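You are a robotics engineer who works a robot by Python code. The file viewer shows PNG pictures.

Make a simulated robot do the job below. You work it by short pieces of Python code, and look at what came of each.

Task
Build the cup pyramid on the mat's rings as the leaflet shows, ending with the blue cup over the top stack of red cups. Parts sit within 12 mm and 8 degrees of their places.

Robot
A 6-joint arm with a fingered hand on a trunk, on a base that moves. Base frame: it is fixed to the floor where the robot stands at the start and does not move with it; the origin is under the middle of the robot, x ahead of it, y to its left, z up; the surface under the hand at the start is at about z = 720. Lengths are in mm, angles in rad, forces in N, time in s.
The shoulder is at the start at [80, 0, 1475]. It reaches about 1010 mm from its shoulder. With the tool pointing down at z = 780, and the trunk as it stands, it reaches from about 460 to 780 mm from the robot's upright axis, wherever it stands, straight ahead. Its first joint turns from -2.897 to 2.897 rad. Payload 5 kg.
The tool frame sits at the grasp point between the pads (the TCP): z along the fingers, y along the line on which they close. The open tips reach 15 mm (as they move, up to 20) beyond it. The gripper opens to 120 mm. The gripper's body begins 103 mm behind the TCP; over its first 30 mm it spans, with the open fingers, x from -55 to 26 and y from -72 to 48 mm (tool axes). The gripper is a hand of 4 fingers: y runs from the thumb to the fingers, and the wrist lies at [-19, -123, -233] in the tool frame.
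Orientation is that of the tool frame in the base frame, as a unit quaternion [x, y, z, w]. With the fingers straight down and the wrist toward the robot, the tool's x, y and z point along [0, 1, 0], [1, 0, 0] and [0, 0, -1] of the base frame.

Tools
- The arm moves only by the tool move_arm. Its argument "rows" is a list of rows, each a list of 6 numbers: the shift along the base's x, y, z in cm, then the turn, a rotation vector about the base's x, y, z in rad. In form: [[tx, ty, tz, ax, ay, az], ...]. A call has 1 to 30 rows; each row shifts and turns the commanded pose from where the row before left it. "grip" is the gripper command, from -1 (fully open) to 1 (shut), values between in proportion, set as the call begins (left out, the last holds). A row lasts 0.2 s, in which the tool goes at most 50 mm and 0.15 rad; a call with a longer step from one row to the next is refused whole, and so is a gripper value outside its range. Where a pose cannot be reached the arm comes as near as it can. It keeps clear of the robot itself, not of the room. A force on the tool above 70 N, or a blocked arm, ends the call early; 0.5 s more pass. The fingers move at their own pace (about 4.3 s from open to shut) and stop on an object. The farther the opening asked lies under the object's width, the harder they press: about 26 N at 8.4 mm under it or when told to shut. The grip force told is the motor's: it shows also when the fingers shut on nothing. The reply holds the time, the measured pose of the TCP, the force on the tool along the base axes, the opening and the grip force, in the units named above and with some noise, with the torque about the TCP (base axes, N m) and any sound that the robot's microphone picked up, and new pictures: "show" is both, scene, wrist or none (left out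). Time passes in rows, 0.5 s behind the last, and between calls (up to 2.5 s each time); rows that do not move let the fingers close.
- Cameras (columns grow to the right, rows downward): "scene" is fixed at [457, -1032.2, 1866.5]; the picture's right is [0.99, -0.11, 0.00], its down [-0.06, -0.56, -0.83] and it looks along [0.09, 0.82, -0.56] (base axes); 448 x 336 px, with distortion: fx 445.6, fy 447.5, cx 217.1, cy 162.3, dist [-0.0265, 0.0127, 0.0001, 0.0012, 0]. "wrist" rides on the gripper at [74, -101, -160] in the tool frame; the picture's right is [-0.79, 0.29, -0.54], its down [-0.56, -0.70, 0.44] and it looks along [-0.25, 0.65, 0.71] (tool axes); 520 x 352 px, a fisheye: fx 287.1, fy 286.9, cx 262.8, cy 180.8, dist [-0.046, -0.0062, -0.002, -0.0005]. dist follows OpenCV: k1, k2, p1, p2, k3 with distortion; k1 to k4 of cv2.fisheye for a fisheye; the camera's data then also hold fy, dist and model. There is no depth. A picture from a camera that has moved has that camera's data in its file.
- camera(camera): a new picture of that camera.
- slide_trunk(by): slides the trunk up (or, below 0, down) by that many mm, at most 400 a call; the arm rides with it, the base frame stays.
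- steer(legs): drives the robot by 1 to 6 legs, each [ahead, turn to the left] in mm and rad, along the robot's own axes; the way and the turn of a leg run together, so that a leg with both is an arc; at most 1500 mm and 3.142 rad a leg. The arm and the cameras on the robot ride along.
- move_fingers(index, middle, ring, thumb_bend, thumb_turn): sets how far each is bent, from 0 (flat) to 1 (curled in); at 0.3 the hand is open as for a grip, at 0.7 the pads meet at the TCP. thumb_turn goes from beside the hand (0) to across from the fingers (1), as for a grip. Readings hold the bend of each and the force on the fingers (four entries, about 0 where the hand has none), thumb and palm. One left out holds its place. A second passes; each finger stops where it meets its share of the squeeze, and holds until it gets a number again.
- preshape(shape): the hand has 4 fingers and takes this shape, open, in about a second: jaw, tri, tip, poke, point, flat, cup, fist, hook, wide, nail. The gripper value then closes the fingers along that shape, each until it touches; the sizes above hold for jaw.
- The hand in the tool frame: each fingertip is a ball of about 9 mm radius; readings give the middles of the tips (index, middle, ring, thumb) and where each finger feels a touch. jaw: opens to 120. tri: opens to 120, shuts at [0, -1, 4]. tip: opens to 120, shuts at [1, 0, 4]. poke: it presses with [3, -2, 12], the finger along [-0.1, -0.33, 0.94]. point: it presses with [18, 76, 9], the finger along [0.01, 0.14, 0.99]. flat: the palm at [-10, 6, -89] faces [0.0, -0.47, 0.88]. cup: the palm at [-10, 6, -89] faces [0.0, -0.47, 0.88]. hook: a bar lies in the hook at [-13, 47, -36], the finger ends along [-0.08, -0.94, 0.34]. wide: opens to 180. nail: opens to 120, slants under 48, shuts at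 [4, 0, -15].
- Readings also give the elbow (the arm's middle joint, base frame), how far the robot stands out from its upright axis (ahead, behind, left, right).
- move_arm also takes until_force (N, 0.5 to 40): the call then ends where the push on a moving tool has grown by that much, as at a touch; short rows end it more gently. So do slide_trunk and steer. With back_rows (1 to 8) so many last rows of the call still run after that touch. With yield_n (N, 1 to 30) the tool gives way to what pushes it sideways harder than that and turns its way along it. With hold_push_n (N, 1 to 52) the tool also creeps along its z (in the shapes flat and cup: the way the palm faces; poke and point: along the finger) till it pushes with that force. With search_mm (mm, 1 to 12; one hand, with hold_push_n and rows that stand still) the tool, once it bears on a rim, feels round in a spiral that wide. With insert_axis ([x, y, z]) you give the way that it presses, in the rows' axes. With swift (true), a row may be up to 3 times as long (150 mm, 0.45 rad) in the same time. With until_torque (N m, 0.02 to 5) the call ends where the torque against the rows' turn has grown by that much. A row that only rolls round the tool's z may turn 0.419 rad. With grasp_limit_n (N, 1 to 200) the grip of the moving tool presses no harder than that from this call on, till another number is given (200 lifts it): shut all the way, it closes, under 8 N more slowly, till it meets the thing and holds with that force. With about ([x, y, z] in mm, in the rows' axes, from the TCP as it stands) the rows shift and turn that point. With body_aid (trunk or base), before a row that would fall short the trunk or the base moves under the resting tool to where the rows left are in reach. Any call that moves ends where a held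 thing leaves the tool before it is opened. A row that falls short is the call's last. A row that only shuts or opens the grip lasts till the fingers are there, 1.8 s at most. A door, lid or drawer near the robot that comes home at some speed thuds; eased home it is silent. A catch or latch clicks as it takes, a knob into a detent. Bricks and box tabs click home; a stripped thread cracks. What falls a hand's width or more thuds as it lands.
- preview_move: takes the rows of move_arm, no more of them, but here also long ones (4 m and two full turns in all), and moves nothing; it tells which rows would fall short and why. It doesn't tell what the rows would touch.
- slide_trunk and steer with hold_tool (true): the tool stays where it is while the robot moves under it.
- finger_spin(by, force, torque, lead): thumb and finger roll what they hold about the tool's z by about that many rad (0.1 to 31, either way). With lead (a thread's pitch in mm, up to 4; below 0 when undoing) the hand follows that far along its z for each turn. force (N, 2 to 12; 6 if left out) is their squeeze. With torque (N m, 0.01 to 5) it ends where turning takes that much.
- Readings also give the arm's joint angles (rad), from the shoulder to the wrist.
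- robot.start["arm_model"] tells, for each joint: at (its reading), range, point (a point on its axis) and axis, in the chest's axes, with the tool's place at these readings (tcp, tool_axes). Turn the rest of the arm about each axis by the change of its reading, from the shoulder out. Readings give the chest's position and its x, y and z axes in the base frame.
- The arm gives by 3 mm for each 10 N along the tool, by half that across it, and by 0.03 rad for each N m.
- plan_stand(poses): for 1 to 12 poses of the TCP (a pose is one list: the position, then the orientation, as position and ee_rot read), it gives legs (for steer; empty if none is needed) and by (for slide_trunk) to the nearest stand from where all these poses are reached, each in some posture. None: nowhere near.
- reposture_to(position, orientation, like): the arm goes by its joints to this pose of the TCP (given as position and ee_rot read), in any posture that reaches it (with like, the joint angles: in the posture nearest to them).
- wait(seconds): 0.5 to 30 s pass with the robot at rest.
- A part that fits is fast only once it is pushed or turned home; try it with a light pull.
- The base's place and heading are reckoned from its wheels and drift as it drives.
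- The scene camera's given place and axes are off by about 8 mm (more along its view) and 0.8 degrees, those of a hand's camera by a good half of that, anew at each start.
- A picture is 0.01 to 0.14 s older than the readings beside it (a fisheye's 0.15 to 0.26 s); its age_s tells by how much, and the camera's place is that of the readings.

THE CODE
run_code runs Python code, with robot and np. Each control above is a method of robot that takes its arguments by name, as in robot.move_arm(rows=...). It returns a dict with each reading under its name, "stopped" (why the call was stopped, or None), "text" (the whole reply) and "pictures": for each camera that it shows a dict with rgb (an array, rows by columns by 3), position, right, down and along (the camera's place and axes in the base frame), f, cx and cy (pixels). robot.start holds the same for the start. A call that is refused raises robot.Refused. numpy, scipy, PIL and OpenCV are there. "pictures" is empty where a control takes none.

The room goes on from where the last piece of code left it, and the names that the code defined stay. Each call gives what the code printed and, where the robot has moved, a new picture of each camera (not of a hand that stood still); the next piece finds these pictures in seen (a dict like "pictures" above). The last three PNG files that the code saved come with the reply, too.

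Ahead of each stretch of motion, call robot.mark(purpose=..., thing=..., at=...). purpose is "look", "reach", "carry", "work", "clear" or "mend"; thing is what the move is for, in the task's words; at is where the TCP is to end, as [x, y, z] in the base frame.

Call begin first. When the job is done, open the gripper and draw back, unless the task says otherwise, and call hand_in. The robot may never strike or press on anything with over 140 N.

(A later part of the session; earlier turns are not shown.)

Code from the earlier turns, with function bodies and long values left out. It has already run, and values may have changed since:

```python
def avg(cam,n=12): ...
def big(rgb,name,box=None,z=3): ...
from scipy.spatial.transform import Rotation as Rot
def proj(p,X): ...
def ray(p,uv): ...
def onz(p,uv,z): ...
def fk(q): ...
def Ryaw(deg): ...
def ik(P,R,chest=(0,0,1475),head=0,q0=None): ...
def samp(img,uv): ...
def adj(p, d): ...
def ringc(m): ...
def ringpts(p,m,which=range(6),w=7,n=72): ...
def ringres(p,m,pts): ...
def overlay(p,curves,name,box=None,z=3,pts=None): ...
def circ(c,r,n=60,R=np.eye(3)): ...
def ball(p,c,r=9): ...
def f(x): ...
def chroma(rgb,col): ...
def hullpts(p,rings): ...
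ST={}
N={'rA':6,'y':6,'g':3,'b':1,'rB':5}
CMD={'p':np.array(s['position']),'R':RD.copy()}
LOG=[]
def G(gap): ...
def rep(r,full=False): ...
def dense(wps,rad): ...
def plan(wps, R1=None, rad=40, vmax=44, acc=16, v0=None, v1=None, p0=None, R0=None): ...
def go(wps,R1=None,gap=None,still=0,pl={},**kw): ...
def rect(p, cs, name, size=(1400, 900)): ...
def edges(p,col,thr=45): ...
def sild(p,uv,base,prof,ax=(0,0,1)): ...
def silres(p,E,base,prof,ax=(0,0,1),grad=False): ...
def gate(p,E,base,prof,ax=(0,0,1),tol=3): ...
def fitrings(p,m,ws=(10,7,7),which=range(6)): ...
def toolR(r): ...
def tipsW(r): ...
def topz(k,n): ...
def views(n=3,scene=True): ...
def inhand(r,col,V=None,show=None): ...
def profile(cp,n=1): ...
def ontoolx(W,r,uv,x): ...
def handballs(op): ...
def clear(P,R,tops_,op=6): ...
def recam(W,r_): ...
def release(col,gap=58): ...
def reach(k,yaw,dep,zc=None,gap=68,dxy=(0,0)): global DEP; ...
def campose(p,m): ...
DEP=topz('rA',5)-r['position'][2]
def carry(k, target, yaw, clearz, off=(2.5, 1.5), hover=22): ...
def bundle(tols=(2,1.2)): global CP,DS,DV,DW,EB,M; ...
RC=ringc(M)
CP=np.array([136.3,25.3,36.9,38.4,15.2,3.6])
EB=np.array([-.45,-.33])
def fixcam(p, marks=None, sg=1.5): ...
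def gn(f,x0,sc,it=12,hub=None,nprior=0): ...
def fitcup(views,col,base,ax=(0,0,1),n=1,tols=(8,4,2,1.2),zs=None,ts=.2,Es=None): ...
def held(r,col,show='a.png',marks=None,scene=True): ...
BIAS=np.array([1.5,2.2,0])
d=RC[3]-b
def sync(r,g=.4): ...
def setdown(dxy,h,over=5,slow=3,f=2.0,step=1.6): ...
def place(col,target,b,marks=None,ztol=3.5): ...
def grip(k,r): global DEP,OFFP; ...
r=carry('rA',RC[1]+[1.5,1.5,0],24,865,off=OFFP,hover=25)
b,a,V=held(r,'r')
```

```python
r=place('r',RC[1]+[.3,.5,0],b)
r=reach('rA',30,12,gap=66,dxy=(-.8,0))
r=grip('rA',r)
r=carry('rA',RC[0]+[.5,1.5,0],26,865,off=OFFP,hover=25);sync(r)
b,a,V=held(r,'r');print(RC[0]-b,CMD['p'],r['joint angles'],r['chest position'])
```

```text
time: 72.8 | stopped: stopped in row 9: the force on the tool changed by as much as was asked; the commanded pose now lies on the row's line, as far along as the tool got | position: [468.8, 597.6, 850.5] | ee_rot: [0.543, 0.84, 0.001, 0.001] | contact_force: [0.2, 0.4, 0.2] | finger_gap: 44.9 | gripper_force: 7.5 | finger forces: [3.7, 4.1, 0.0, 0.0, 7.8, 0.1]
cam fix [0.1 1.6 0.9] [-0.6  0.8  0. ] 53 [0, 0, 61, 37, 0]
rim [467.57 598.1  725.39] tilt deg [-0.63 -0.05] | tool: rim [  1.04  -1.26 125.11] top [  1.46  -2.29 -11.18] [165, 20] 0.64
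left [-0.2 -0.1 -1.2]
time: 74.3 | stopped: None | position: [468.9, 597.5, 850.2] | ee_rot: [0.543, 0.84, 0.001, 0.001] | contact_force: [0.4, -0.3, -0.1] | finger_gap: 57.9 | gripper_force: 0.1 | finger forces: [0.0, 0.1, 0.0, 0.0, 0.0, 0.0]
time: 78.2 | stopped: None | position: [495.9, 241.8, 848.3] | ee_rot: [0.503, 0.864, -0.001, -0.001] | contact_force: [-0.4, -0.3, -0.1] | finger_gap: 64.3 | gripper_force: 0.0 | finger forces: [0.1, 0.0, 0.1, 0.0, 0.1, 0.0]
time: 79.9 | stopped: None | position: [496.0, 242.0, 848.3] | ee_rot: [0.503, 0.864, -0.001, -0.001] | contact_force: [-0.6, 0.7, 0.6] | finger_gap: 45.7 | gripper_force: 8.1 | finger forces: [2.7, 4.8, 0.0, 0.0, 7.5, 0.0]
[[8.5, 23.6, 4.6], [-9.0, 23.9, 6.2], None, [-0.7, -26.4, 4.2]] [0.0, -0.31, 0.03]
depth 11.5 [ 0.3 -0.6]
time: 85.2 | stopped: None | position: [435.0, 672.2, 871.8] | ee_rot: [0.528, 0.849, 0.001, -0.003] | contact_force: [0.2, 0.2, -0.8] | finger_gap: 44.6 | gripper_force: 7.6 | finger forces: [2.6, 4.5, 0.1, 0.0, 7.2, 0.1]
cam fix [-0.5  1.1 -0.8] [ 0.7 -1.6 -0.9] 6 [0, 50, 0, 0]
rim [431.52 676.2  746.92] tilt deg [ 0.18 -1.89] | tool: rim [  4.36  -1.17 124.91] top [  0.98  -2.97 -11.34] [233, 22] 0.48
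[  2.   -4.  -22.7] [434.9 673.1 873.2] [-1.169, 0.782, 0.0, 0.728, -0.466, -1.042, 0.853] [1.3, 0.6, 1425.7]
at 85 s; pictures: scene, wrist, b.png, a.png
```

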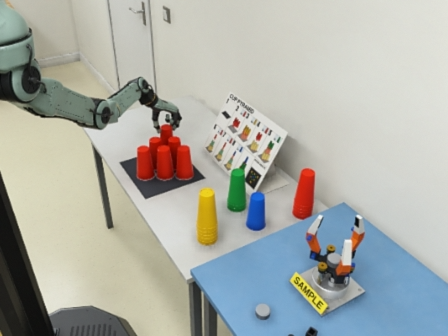

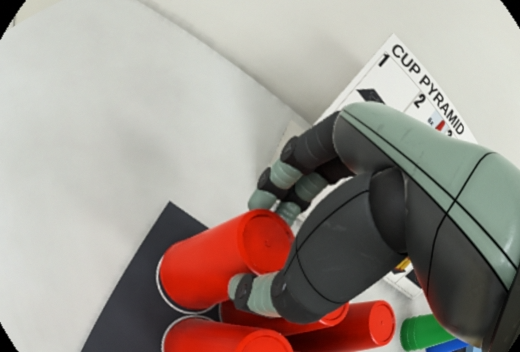

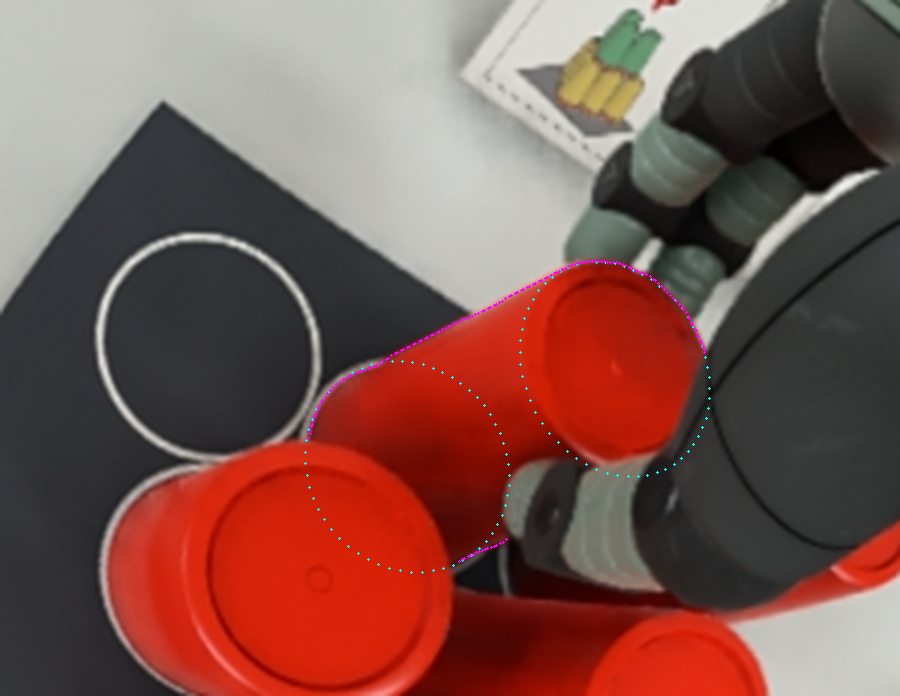

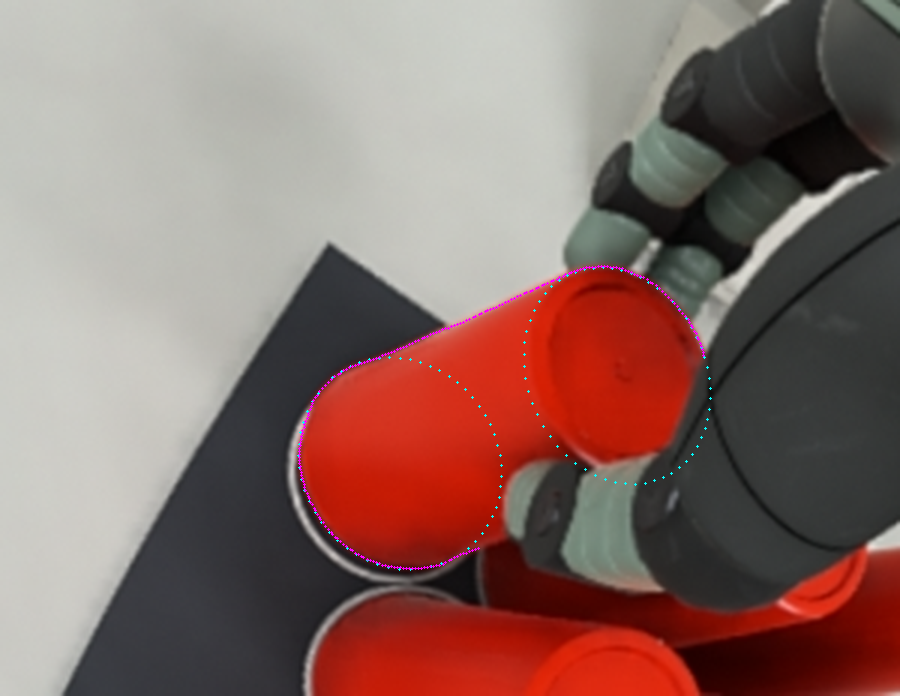

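```python
def sync(r,g=.4):
    CMD['p']=CMD['p']+g*(np.array(r['position'])-CMD['p'])
    CMD['R']=Rot.from_rotvec(.25*Rot.from_matrix(toolR(r)@CMD['R'].T).as_rotvec()).as_matrix()@CMD['R']
r=place('r',RC[0]+[0,.4,0],b)
r=reach('y',24,10,gap=68)
r=grip('y',r)
V=views();V[0]=(fixcam(V[0][0]),EB[1])
L1=RC.copy()
for i in range(6):
    o=fitcup(V,'r',RC[i],zs=.05,ts=.0005,tols=(3,2,1.2));print(i,o[0]-RC[i],[len(E) for E in o[2]],o[3][:2])
cur=[]
for c in RC: cur+=[circ(c+[0,0,1],CP[3]),circ(c+[0,0,CP[0]-1.5],CP[1]-.5)]
overlay(V[1][0],cur,'a.png',(110,115,230,205),9)
```

```text
time: 87.4 | stopped: stopped in row 8: the force on the tool changed by as much as was asked; the commanded pose now lies on the row's line, as far along as the tool got | position: [435.6, 670.6, 851.4] | ee_rot: [0.531, 0.848, 0.001, -0.001] | contact_force: [-1.1, 0.1, 1.5] | finger_gap: 42.6 | gripper_force: 8.1 | finger forces: [2.3, 5.3, 0.1, 0.0, 7.6, 0.0]
cam fix [ 0.5  0.3 -0.5] [ 0.1 -0.4 -0.1] 0 [0, 59, 5, 0]
rim [435.89 671.16 726.11] tilt deg [-0.92 -0.84] | tool: rim [  0.03   0.43 125.29] top [ -0.44  -2.31 -10.98] [232, 19] 0.52
left [-2.3  1.5 -1.9]
time: 88.9 | stopped: None | position: [436.0, 670.4, 852.6] | ee_rot: [0.531, 0.848, 0.001, -0.001] | contact_force: [-0.6, 0.3, 0.1] | finger_gap: 58.0 | gripper_force: 0.1 | finger forces: [0.0, 0.0, 0.0, 0.0, 0.0, 0.1]
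time: 93.6 | stopped: None | position: [563.2, 127.9, 925.9] | ee_rot: [0.545, 0.839, 0.002, -0.001] | contact_force: [-0.7, -0.3, 0.6] | finger_gap: 66.2 | gripper_force: 0.2 | finger forces: [0.0, 0.0, 0.0, 0.1, 0.0, 0.0]
time: 95.3 | stopped: None | position: [563.2, 128.1, 926.1] | ee_rot: [0.545, 0.839, 0.002, -0.001] | contact_force: [-0.5, 0.5, 0.0] | finger_gap: 45.4 | gripper_force: 8.3 | finger forces: [2.7, 4.4, 0.1, 0.1, 7.2, 0.1]
[[9.0, 23.8, 5.3], [-8.2, 23.9, 5.0], None, [0.1, -27.8, 4.5]] [0.0, 0.04, 0.07]
depth 9.7 [ 0.3 -0.5]
cam fix [ 0.1 -0.7  1.5] [-0.3 -1.1  0.3] 0 [262, 193, 113, 131]
0 [ 2.  -2.4 -0. ] [0, 18] [0.9 1.7]
1 [1.8 2.6 0. ] [6, 0] [0.6 0.8]
2 [3.3 2.  0. ] [150, 14] [0.1 0.2]
3 [-1.5 -2.6 -0. ] [0, 17] [0.9 1.7]
4 [ 1.3 -1.2 -0. ] [0, 19] [1.1 1.1]
5 [-1.2 -0.3 -0. ] [0, 16] [0.8 1.6]
at 95 s; pictures: scene, wrist, b.png, a.png
```

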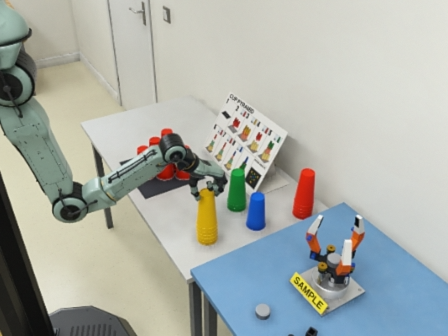

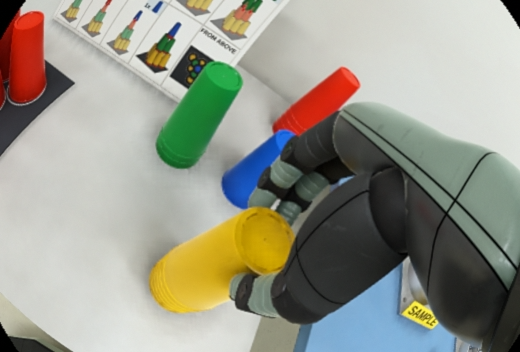

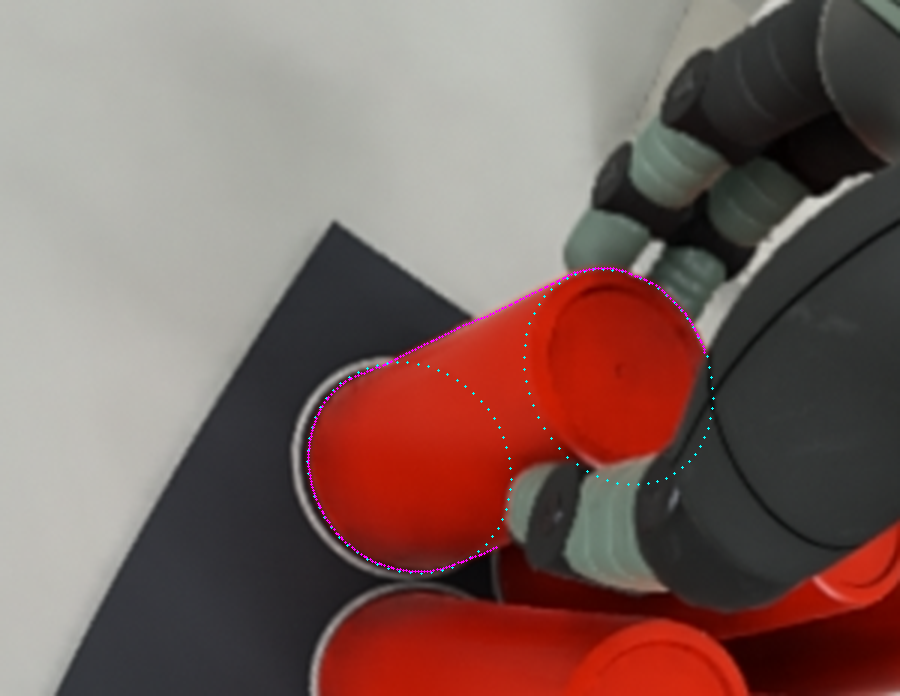

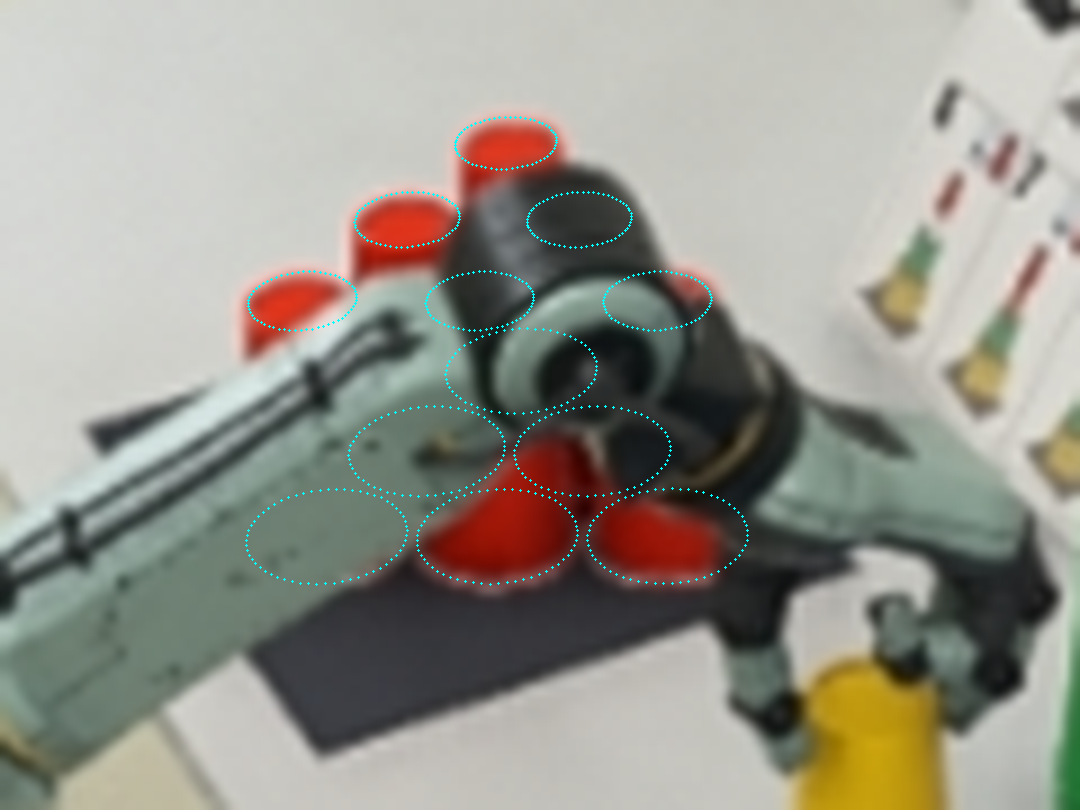

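```python
L1=RC+np.c_[[[2.3,-1.5],[.5,.6],[2.4,1.5],[-.7,-.6],[.9,0],[-1.8,-1]],np.zeros(6)]
NL=[1]*6
def marks1(ex=None): return [(k[0],ST[k],N[k]) for k in ST if N[k]>0]+[('r',L1[i],1) if NL[i]==1 else ('y',L1[i]+[0,0,CP[4]],1) for i in range(6) if i!=ex]
def ytarget(i): return (L1[i]+RC[i])/2+[0,0,CP[4]+.7]
r=carry('y',ytarget(5),24,868,off=(1,OFFP[1]),hover=40);sync(r)
b,a,V=held(r,'y',marks=marks1(5));print(ytarget(5)-b,CMD['p'],r['joint angles'],r['chest position'])
```

```text
time: 100.4 | stopped: None | position: [339.1, 540.3, 905.2] | ee_rot: [0.545, 0.839, -0.002, 0.001] | contact_force: [-0.6, -0.2, -0.5] | finger_gap: 44.5 | gripper_force: 7.6 | finger forces: [2.8, 3.9, 0.0, 0.0, 7.0, 0.0]
cam fix [-0.7  1.2  1.4] [ 0.3  2.6 -2.4] 0 [63, 15, 32, 0, 175, 56, 8, 110, 2]
rim [335.48 542.37 779.07] tilt deg [ 1.19 -0.61] | tool: rim [  3.85  -2.18 126.12] top [  0.84  -0.49 -10.13] [245, 87] 0.7
[  1.3  -3.4 -39. ] [338.2 539.1 906.1] [-1.255, 0.325, 0.0, 1.616, -0.464, -1.485, 0.768] [1.2, 0.7, 1425.7]
at 100 s; pictures: scene, wrist, a.png
```

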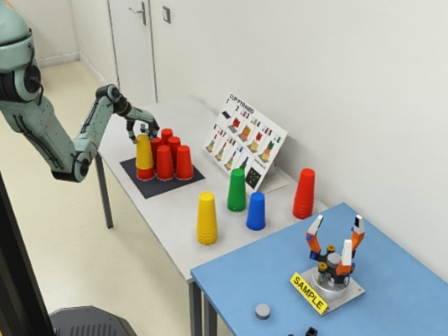

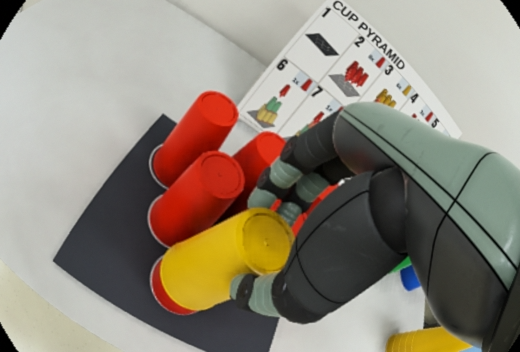

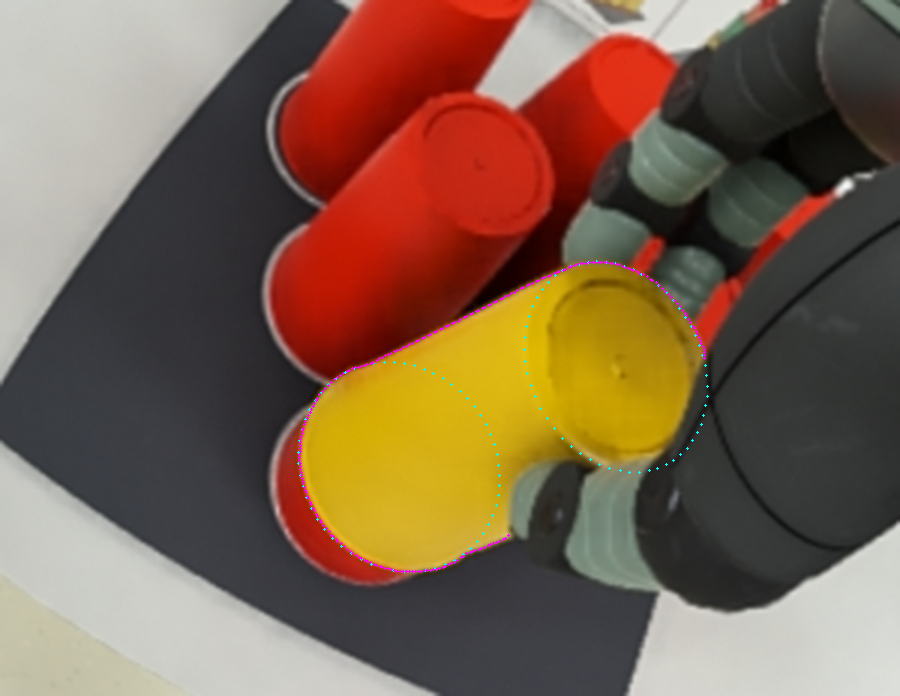

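```python
def place(col,target,b,a,marks=None,ztol=3.5,lev=70,gap=56,scene=True):
    d=target-(b+np.r_[a[:2]*lev,0]);assert held.ok and np.linalg.norm(d[:2])<8
    r=setdown(d[:2],-d[2]);b,a,V=held(r,col,show='b.png',marks=marks,scene=scene);d=target-b;print('left',d);place.b=b;place.r=r
    assert r['stopped'] and abs(d[2])<ztol and np.linalg.norm(d[:2])<4.5
    r=release(col,gap);sync(r);return r
def yplace(i):
    r=place('y',ytarget(i),b,a,marks1(i));L1[i,:2]=place.b[:2];NL[i]=2;print('L1',L1[i]-RC[i]);return r
def yfetch(i,yaw=24):
    global b,a,V
    r=reach('y',24,10,gap=67,dxy=(-.3,.6))
    r=grip('y',r)
    r=carry('y',ytarget(i),yaw,868 if i in(4,2) else 880,off=(1.2,OFFP[1]-.5),hover=38);sync(r)
    b,a,V=held(r,'y',marks=marks1(i));print(ytarget(i)-b,CMD['p']);return r
r=yplace(5)
r=yfetch(4)
```

```text
time: 103.5 | stopped: stopped in row 13: the force on the tool changed by as much as was asked; the commanded pose now lies on the row's line, as far along as the tool got | position: [339.9, 537.1, 867.8] | ee_rot: [0.545, 0.839, -0.002, 0.001] | contact_force: [-0.3, 0.2, 0.1] | finger_gap: 45.4 | gripper_force: 7.9 | finger forces: [3.1, 5.1, 0.0, 0.0, 7.7, 0.0]
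cam fix [-0.5  1.  -0.4] [-0.2  5.2 -1.2] 0 [49, 9, 0, 0, 188, 63, 3, 119, 1]
rim [336.03 538.97 741.1 ] tilt deg [ 0.39 -0.62] | tool: rim [  3.77  -2.49 126.69] top [ 1.52 -2.56 -9.59] [242, 82] 0.68
left [ 0.8  0.  -1. ]
time: 105.0 | stopped: None | position: [339.8, 537.2, 867.7] | ee_rot: [0.545, 0.839, -0.002, 0.0] | contact_force: [-0.9, -0.2, 0.2] | finger_gap: 55.2 | gripper_force: 0.2 | finger forces: [0.0, 0.0, 0.0, 0.0, 0.1, 0.0]
L1 [-1.7 -0.5  0. ]
time: 109.3 | stopped: None | position: [563.1, 130.9, 908.9] | ee_rot: [0.545, 0.839, -0.002, 0.0] | contact_force: [-1.1, -0.3, -0.1] | finger_gap: 64.9 | gripper_force: 0.1 | finger forces: [0.0, 0.1, 0.0, 0.0, 0.0, 0.0]
time: 111.0 | stopped: None | position: [563.2, 131.0, 909.2] | ee_rot: [0.545, 0.839, -0.001, 0.001] | contact_force: [-0.1, 1.3, 0.4] | finger_gap: 46.6 | gripper_force: 8.4 | finger forces: [3.8, 3.4, 0.0, 0.0, 6.7, 0.0]
[[8.9, 23.9, 4.2], [-9.0, 24.8, 5.1], None, [0.0, -26.2, 3.8]] [0.13, 0.0, 0.36]
depth 10.9 [0.3 0.2]
time: 116.2 | stopped: None | position: [421.6, 529.9, 905.1] | ee_rot: [0.544, 0.839, 0.0, -0.002] | contact_force: [0.0, -0.5, 0.2] | finger_gap: 45.9 | gripper_force: 7.7 | finger forces: [3.7, 3.2, 0.0, 0.0, 7.1, 0.1]
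cam fix [-1.1  2.1 -1.8] [1.6 6.4 1.6] 0 [0, 56, 47, 0, 208, 137, 6, 134, 158]
rim [420.54 531.66 779.26] tilt deg [-0.32 -0.7 ] | tool: rim [  1.61   0.02 125.85] top [  0.87  -1.65 -10.44] [153, 76] 0.6
[ -0.9  -0.5 -39.1] [420.9 530.1 904.2]
at 116 s; pictures: scene, wrist, b.png, a.png
```

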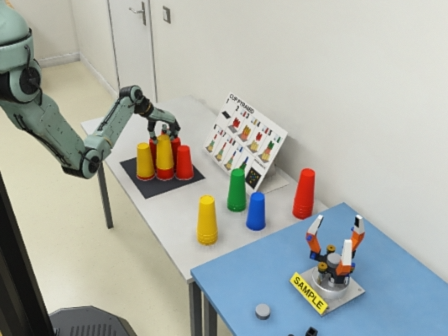

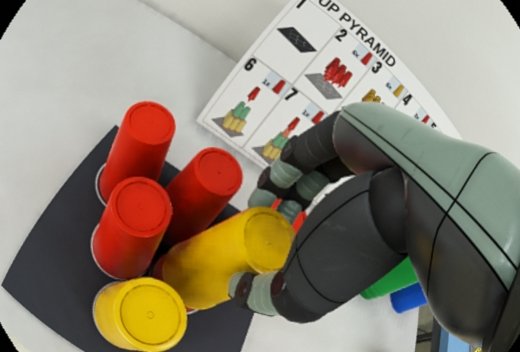

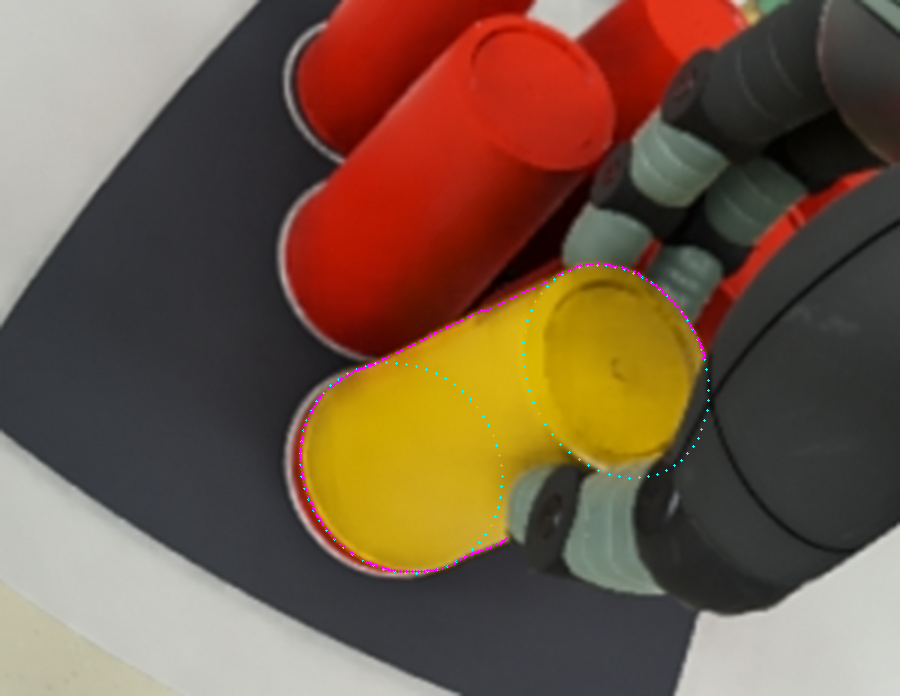

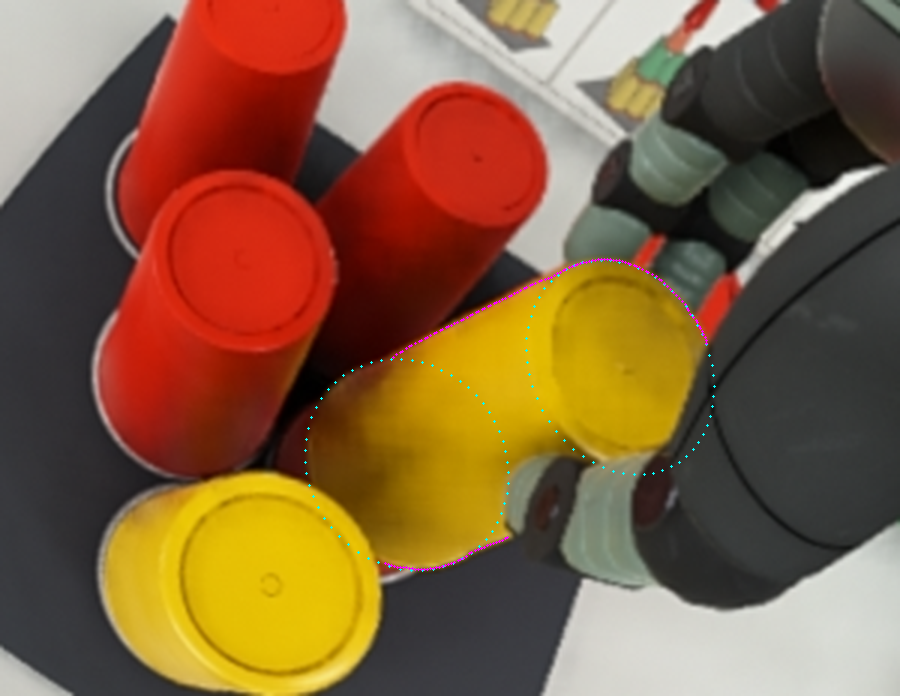

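```python
r=yplace(4)
r=yfetch(3)
```

```text
time: 119.0 | stopped: stopped in row 11: the force on the tool changed by as much as was asked; the commanded pose now lies on the row's line, as far along as the tool got | position: [421.4, 529.0, 866.5] | ee_rot: [0.544, 0.839, 0.001, -0.001] | contact_force: [0.9, 0.5, 0.8] | finger_gap: 45.0 | gripper_force: 7.8 | finger forces: [3.8, 3.2, 0.0, 0.1, 7.1, 0.1]
cam fix [-1.1  0.5 -0.1] [2.4 8.8 2.5] 0 [0, 40, 34, 0, 228, 152, 24, 123, 169]
rim [419.08 530.43 740.42] tilt deg [ 0.18 -0.72] | tool: rim [  1.9   -1.61 126.08] top [  0.54  -1.85 -10.21] [116, 74] 0.56
left [ 0.5  0.7 -0.3]
time: 120.5 | stopped: None | position: [421.5, 529.0, 866.2] | ee_rot: [0.544, 0.839, 0.0, -0.002] | contact_force: [-0.7, -0.4, -0.8] | finger_gap: 55.9 | gripper_force: 0.1 | finger forces: [0.1, 0.1, 0.0, 0.0, 0.1, 0.1]
L1 [-0.1 -0.7  0. ]
time: 124.5 | stopped: None | position: [560.3, 129.6, 895.6] | ee_rot: [0.544, 0.839, 0.0, -0.002] | contact_force: [0.5, -0.7, -1.2] | finger_gap: 64.6 | gripper_force: 0.0 | finger forces: [0.1, 0.0, 0.1, 0.0, 0.0, 0.0]
time: 125.9 | stopped: None | position: [562.1, 128.2, 896.0] | ee_rot: [0.544, 0.839, 0.001, -0.001] | contact_force: [-0.1, -0.2, -0.3] | finger_gap: 47.2 | gripper_force: 8.0 | finger forces: [3.1, 3.3, 0.1, 0.0, 6.1, 0.0]
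[[9.2, 25.7, 5.3], [-7.3, 25.8, 5.2], None, [-0.2, -24.8, 3.3]] [0.36, -0.09, 0.31]
depth 9.5 [0.3 1. ]
time: 131.4 | stopped: None | position: [384.8, 604.5, 904.1] | ee_rot: [0.544, 0.839, 0.0, -0.002] | contact_force: [0.2, 0.2, -0.1] | finger_gap: 45.0 | gripper_force: 7.4 | finger forces: [3.4, 3.6, 0.1, 0.0, 7.0, 0.0]
cam fix [-1.1  1.7 -1.2] [ 0.5  5.8 -0.1] 0 [0, 67, 31, 0, 208, 5, 0, 49, 69]
rim [384.83 606.85 777.38] tilt deg [-0.62 -0.37] | tool: rim [  1.71   1.26 126.72] top [ 1.96 -0.74 -9.56] [241, 32] 0.55
[  0.4  -1.3 -37.3] [385.1 604.3 904.6]
at 131 s; pictures: scene, wrist, b.png, a.png
```

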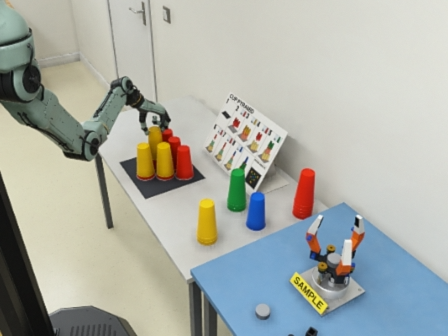

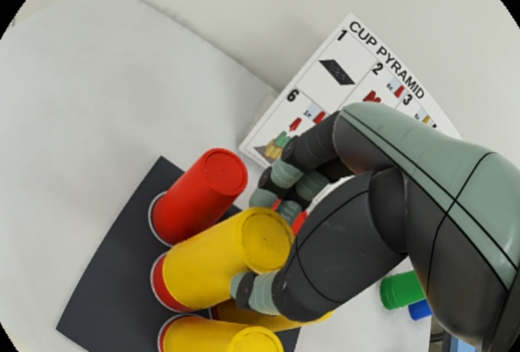

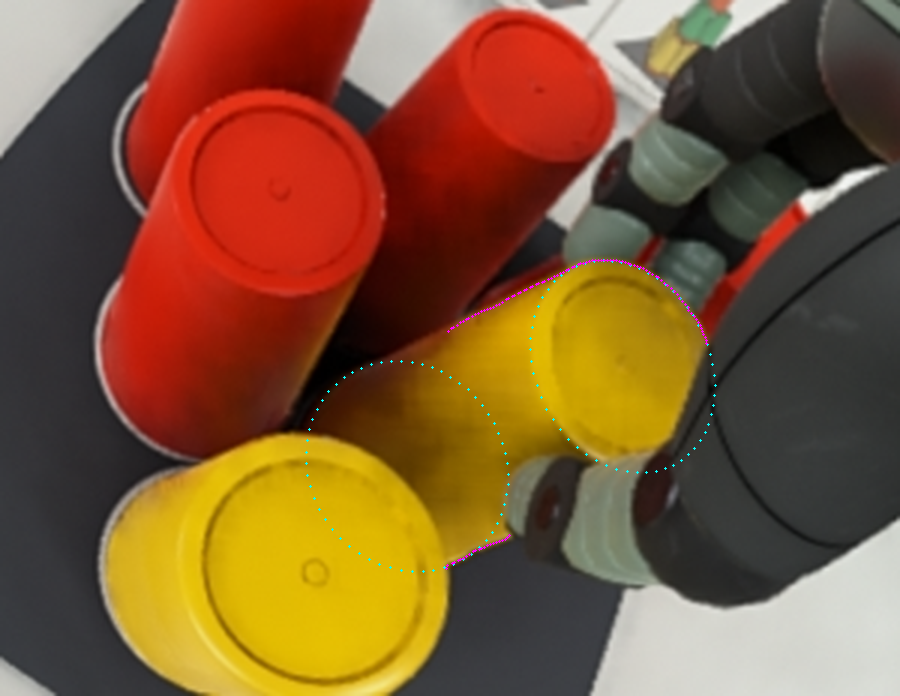

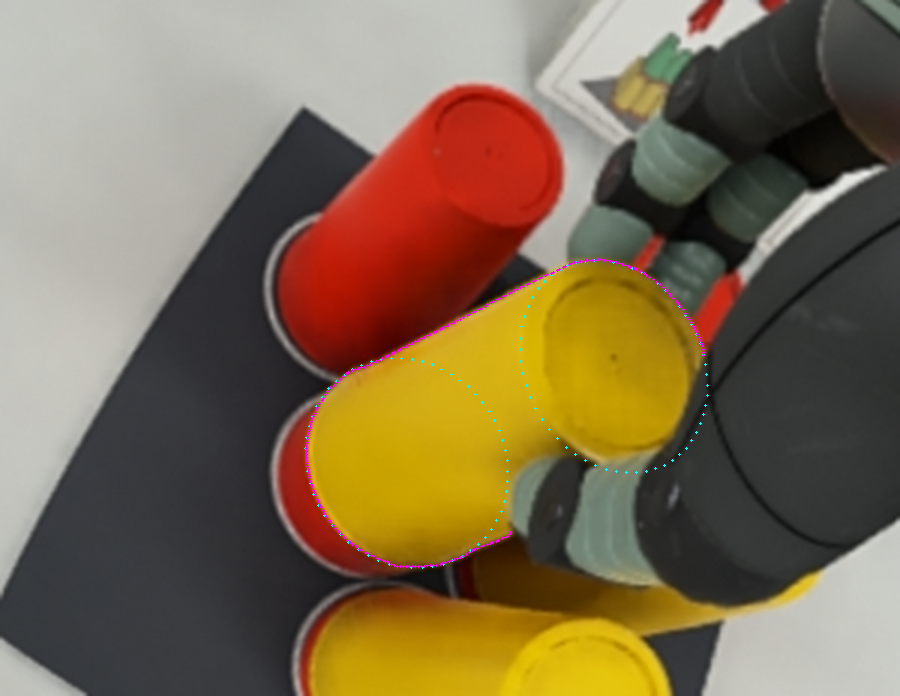

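```python
r=yplace(3)
r=yfetch(2)
```

```text
time: 134.4 | stopped: stopped in row 12: the force on the tool changed by as much as was asked; the commanded pose now lies on the row's line, as far along as the tool got | position: [385.7, 603.8, 867.8] | ee_rot: [0.544, 0.839, 0.001, -0.001] | contact_force: [0.6, -0.1, 0.3] | finger_gap: 45.0 | gripper_force: 7.8 | finger forces: [3.9, 4.1, 0.0, 0.1, 7.7, 0.0]
cam fix [-1.  1. -1.] [1.5 5.7 1. ] 0 [0, 33, 18, 0, 225, 5, 0, 79, 91]
rim [385.97 606.5  741.17] tilt deg [-0.63 -0.43] | tool: rim [  2.01   1.27 126.64] top [ 2.06 -0.44 -9.65] [241, 9] 0.53
left [-0.7 -0.9 -1.1]
time: 135.9 | stopped: None | position: [388.5, 604.1, 868.1] | ee_rot: [0.544, 0.839, 0.0, -0.002] | contact_force: [0.3, 0.4, -0.1] | finger_gap: 55.1 | gripper_force: 0.0 | finger forces: [0.1, 0.1, 0.0, 0.0, 0.0, 0.0]
L1 [0.4 0.6 0. ]
time: 140.3 | stopped: None | position: [563.5, 131.3, 877.5] | ee_rot: [0.543, 0.84, 0.0, 0.001] | contact_force: [0.1, -0.6, 0.1] | finger_gap: 66.0 | gripper_force: 0.1 | finger forces: [0.0, 0.0, 0.0, 0.1, 0.0, 0.0]
time: 142.0 | stopped: None | position: [563.5, 131.4, 878.0] | ee_rot: [0.543, 0.84, 0.001, 0.001] | contact_force: [0.6, 0.2, 0.0] | finger_gap: 44.7 | gripper_force: 7.9 | finger forces: [3.3, 5.1, 0.0, 0.1, 8.1, 0.0]
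[[9.0, 23.1, 4.3], [-9.5, 24.2, 6.0], None, [0.2, -26.2, 4.0]] [0.03, -0.01, 0.22]
depth 11.5 [ 0.3 -0.4]
time: 146.9 | stopped: None | position: [503.9, 520.3, 905.7] | ee_rot: [0.545, 0.839, 0.002, 0.002] | contact_force: [0.2, -0.6, -0.7] | finger_gap: 43.5 | gripper_force: 8.1 | finger forces: [3.2, 4.7, 0.1, 0.0, 7.7, 0.0]
cam fix [-1.9  0.4 -0.5] [-0.1 -0.1  0.8] 0 [0, 123, 69, 16, 193, 157, 115, 74, 52]
rim [500.91 521.61 779.87] tilt deg [-1.13 -0.5 ] | tool: rim [  2.56  -2.89 125.81] top [  2.41  -5.09 -10.47] [150, 63] 0.68
[  0.9   2.  -39.8] [503.4 521.8 904. ]
at 147 s; pictures: scene, wrist, b.png, a.png
```

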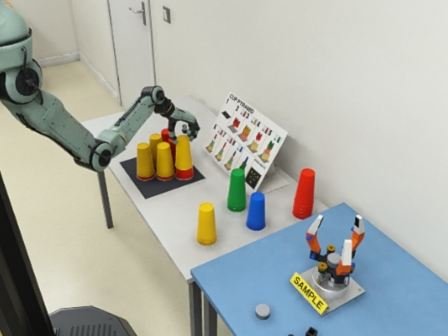

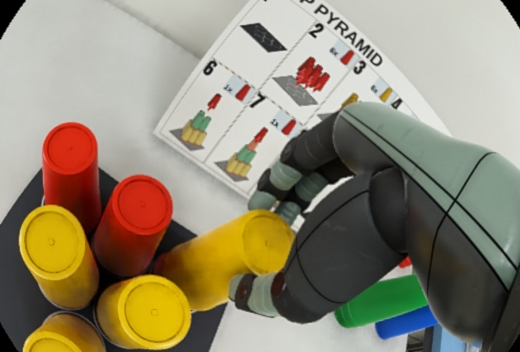

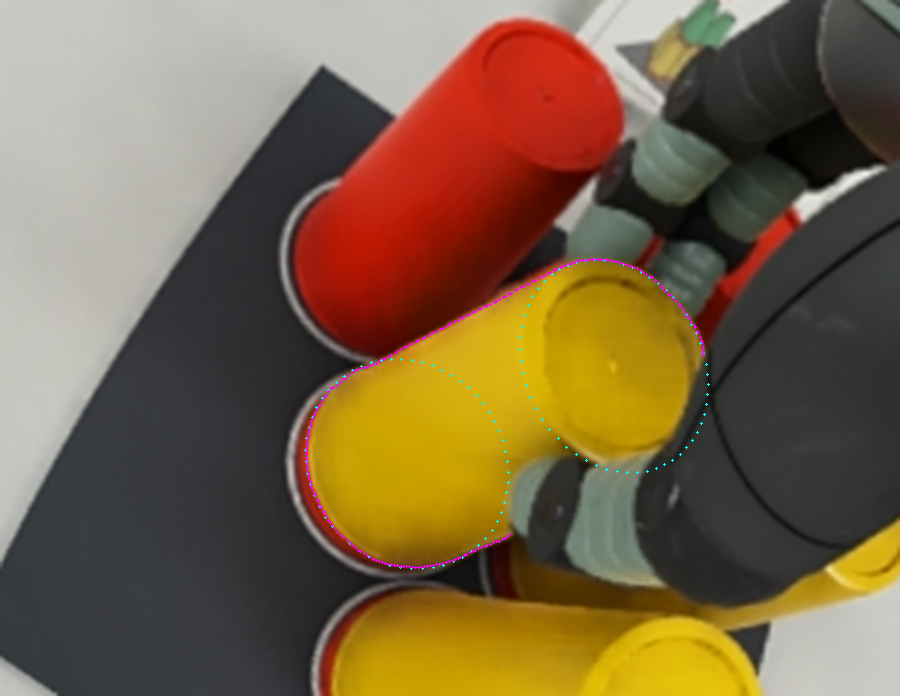

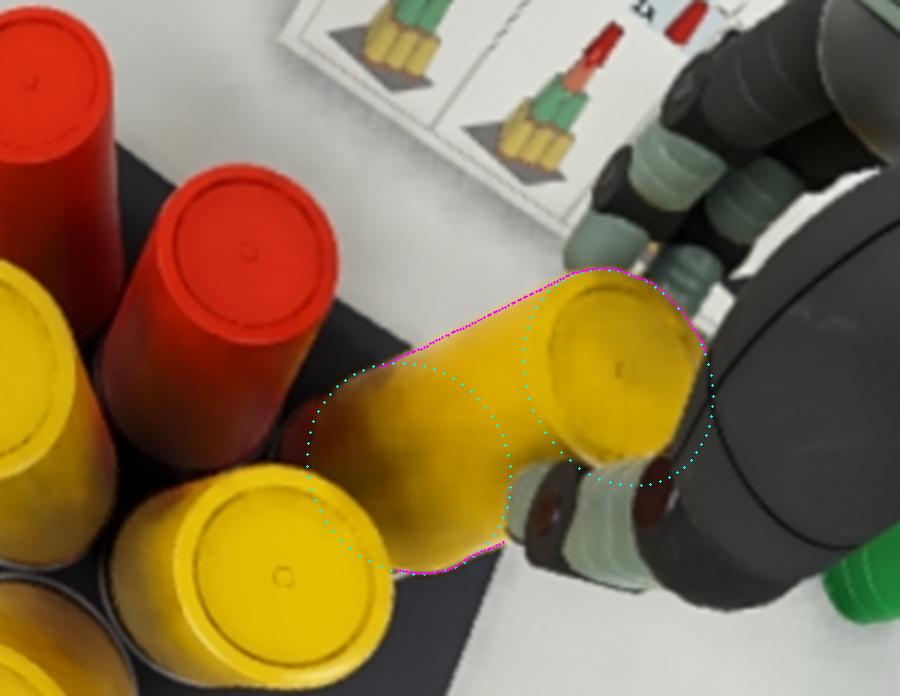

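```python
a=a*[.4,.4,1]
r=yplace(2)
r=yfetch(1)
```

```text
time: 149.4 | stopped: stopped in row 10: the force on the tool changed by as much as was asked; the commanded pose now lies on the row's line, as far along as the tool got | position: [503.5, 524.1, 867.9] | ee_rot: [0.545, 0.839, 0.002, 0.002] | contact_force: [0.1, 0.8, -0.5] | finger_gap: 44.8 | gripper_force: 8.5 | finger forces: [3.4, 4.8, 0.0, 0.0, 8.9, 0.0]
cam fix [-1.9  0.4  0.6] [1.4 0.9 0.6] 0 [0, 106, 58, 0, 221, 172, 109, 59, 46]
rim [501.96 522.51 742.13] tilt deg [-0.36 -0.39] | tool: rim [ -0.67  -2.75 125.75] top [ -1.33  -3.15 -10.54] [112, 71] 0.64
left [-0.2  1.1 -2. ]
time: 150.9 | stopped: None | position: [505.5, 523.4, 867.9] | ee_rot: [0.544, 0.839, 0.0, 0.002] | contact_force: [-0.6, -0.1, 0.7] | finger_gap: 55.6 | gripper_force: 0.0 | finger forces: [0.0, 0.0, 0.1, 0.0, 0.1, 0.0]
L1 [ 1.4 -0.3  0. ]
time: 155.1 | stopped: None | position: [560.8, 129.6, 863.9] | ee_rot: [0.544, 0.839, 0.0, 0.002] | contact_force: [-0.8, -0.8, -0.3] | finger_gap: 65.3 | gripper_force: 0.1 | finger forces: [0.1, 0.0, 0.0, 0.1, 0.1, 0.0]
time: 156.6 | stopped: None | position: [565.0, 130.5, 865.0] | ee_rot: [0.544, 0.839, 0.0, 0.002] | contact_force: [-0.8, -0.2, -0.1] | finger_gap: 46.3 | gripper_force: 8.3 | finger forces: [2.3, 2.9, 0.0, 0.1, 5.3, 0.1]
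[[9.3, 21.7, 4.9], [-10.1, 22.9, 4.8], None, [-0.3, -28.4, 3.8]] [0.27, 0.04, 0.12]
depth 10.1 [ 0.3 -1.8]
time: 162.2 | stopped: None | position: [469.7, 596.1, 903.7] | ee_rot: [0.544, 0.839, 0.001, -0.001] | contact_force: [-0.7, -0.1, -1.3] | finger_gap: 42.5 | gripper_force: 8.0 | finger forces: [2.6, 4.8, 0.0, 0.1, 7.5, 0.0]
cam fix [-0.3 -0.1  0.9] [0.5 3.2 1.8] 0 [0, 111, 55, 8, 225, 42, 121, 30, 0]
rim [470.32 595.01 777.24] tilt deg [-1.35 -0.31] | tool: rim [ -1.6    0.04 126.45] top [-0.59 -3.12 -9.81] [154, 21] 0.52
[ -3.    2.8 -37.1] [469.8 597.1 904.1]
at 162 s; pictures: scene, wrist, b.png, a.png
```

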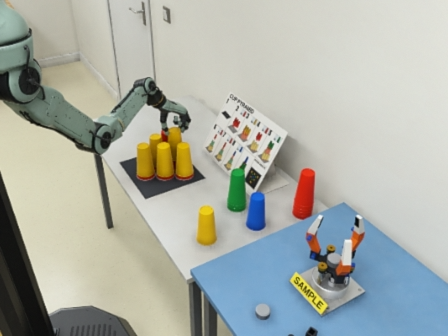

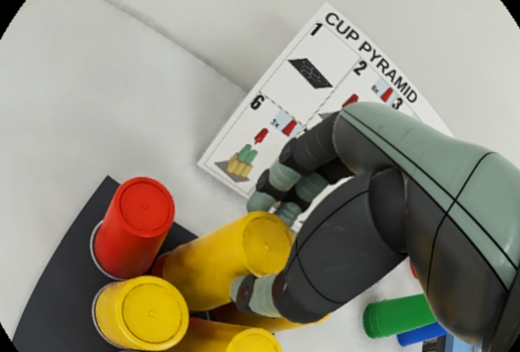

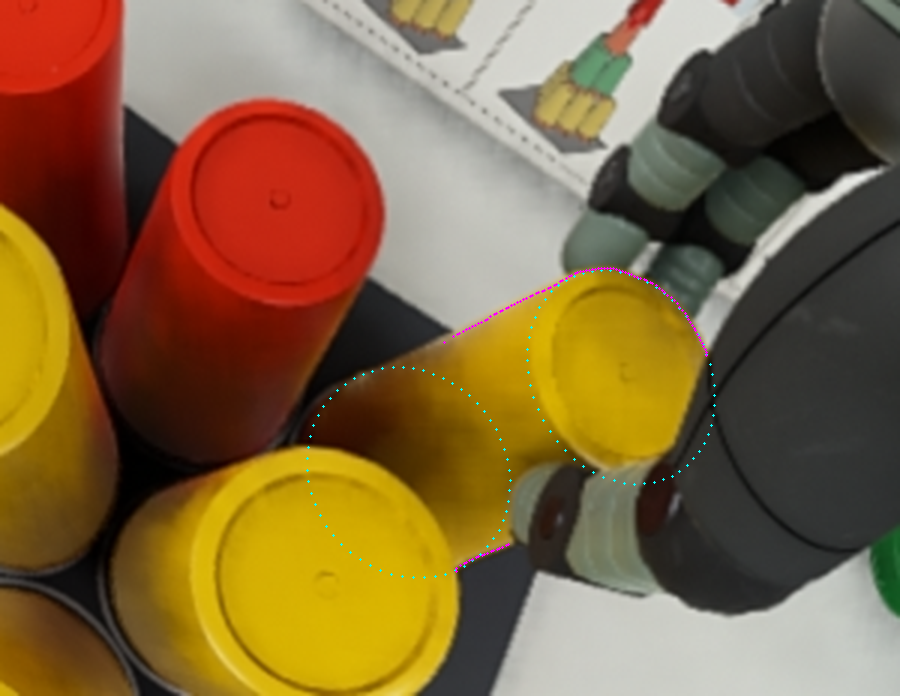

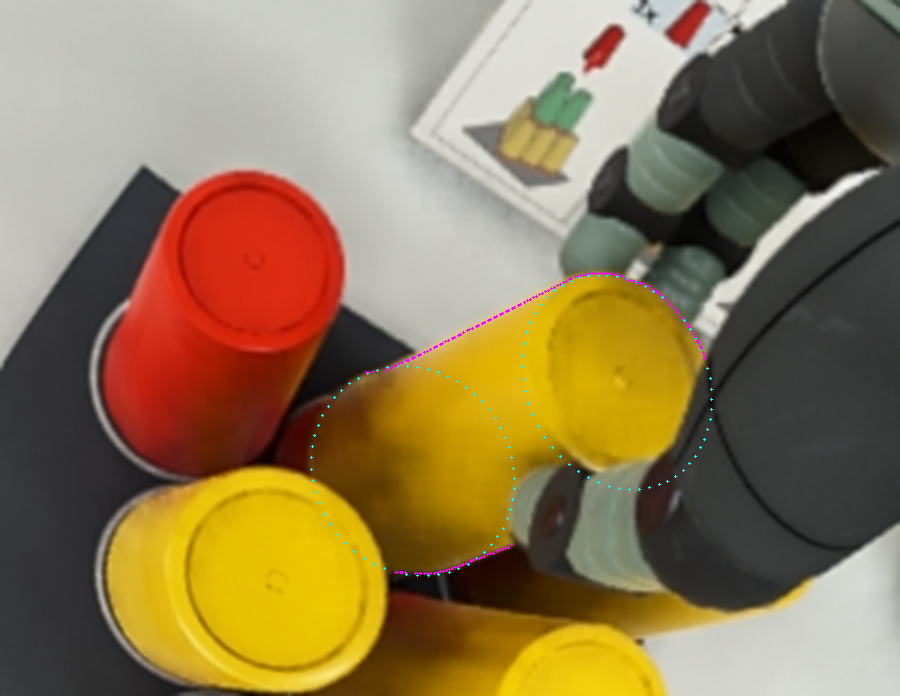

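```python
def grip(k,r,d=None):
    global DEP,OFFP
    sync(r,.3)
    if d is None: d=ST[k][:2]-CMD['p'][:2]
    d=d if np.linalg.norm(d)>2.2 else d*0
    assert np.linalg.norm(d)<6
    rows=[[d[0]/10,d[1]/10,0,0,0,0]]+([[0]*6]*5 if d.any() else []);CMD['p'][:2]+=d
    r=robot.move_arm(rows=rows,grip=1,grasp_limit_n=8);rep(r);print(r.get('touch'),r.get('mean force'))
    sync(r,.3);DEP=topz(k,N[k])-CMD['p'][2];LOG.append((CMD['p'].copy(),CMD['R'],r))
    ft=np.array(r['fingertips']);OFFP=(.3,float((ft[:2,1].mean()+ft[3,1])/2+1.5));print('depth',round(DEP,1),np.array(OFFP))
    ff=r['finger forces'];assert 40<r['finger_gap']<52 and min(ff[0],ff[1])>1.5 and ff[4]>4
    return r
r=yplace(1)
r=yfetch(0,26)
```

```text
time: 165.1 | stopped: stopped in row 12: the force on the tool changed by as much as was asked; the commanded pose now lies on the row's line, as far along as the tool got | position: [467.3, 600.2, 868.8] | ee_rot: [0.544, 0.839, 0.001, -0.001] | contact_force: [0.6, -0.3, 0.8] | finger_gap: 43.5 | gripper_force: 7.7 | finger forces: [3.2, 4.5, 0.0, 0.0, 7.3, 0.0]
cam fix [-2.4  0.4  0.6] [4.3 5.4 5. ] 0 [0, 72, 43, 0, 239, 79, 118, 23, 0]
rim [463.87 598.2  742.07] tilt deg [ 0.15 -0.04] | tool: rim [ -0.78  -4.03 126.73] top [-0.64 -3.66 -9.57] [100, 17] 0.54
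left [ 3.5 -0.4 -2. ]
time: 166.6 | stopped: None | position: [467.2, 600.5, 868.5] | ee_rot: [0.544, 0.839, 0.001, -0.001] | contact_force: [0.0, -0.6, -0.9] | finger_gap: 56.0 | gripper_force: 0.0 | finger forces: [0.1, 0.0, 0.0, 0.0, 0.0, 0.1]
L1 [-3.2  0.7  0. ]
time: 170.7 | stopped: None | position: [562.7, 130.1, 849.1] | ee_rot: [0.544, 0.839, -0.001, -0.001] | contact_force: [-0.1, -1.0, -1.0] | finger_gap: 65.3 | gripper_force: 0.1 | finger forces: [0.0, 0.0, 0.1, 0.1, 0.1, 0.0]
time: 172.4 | stopped: None | position: [562.5, 130.1, 849.3] | ee_rot: [0.544, 0.839, 0.001, -0.001] | contact_force: [-0.1, 0.3, -0.2] | finger_gap: 44.2 | gripper_force: 8.6 | finger forces: [4.1, 3.5, 0.0, 0.0, 7.7, 0.0]
[[9.1, 24.3, 5.1], [-8.1, 23.5, 4.7], None, [0.4, -26.8, 3.8]] [-0.01, -0.02, 0.31]
depth 10.2 [ 0.3 -0.5]
time: 178.3 | stopped: None | position: [433.8, 670.2, 901.8] | ee_rot: [0.533, 0.846, -0.002, 0.0] | contact_force: [-0.2, -0.2, -0.4] | finger_gap: 44.6 | gripper_force: 7.7 | finger forces: [4.3, 3.7, 0.0, 0.0, 7.9, 0.1]
cam fix [-2.9  0.1 -0.1] [5.4 3.1 1.4] 0 [73, 3, 0, 17, 85, 72, 0, 0]
rim [431.3  671.81 775.58] tilt deg [-0.38 -0.37] | tool: rim [  2.8   -1.13 126.22] top [  2.11  -2.78 -10.07] [237, 22] 0.44
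[  3.4  -0.3 -35.5] [435.2 670.6 903.3]
at 178 s; pictures: scene, wrist, b.png, a.png
```

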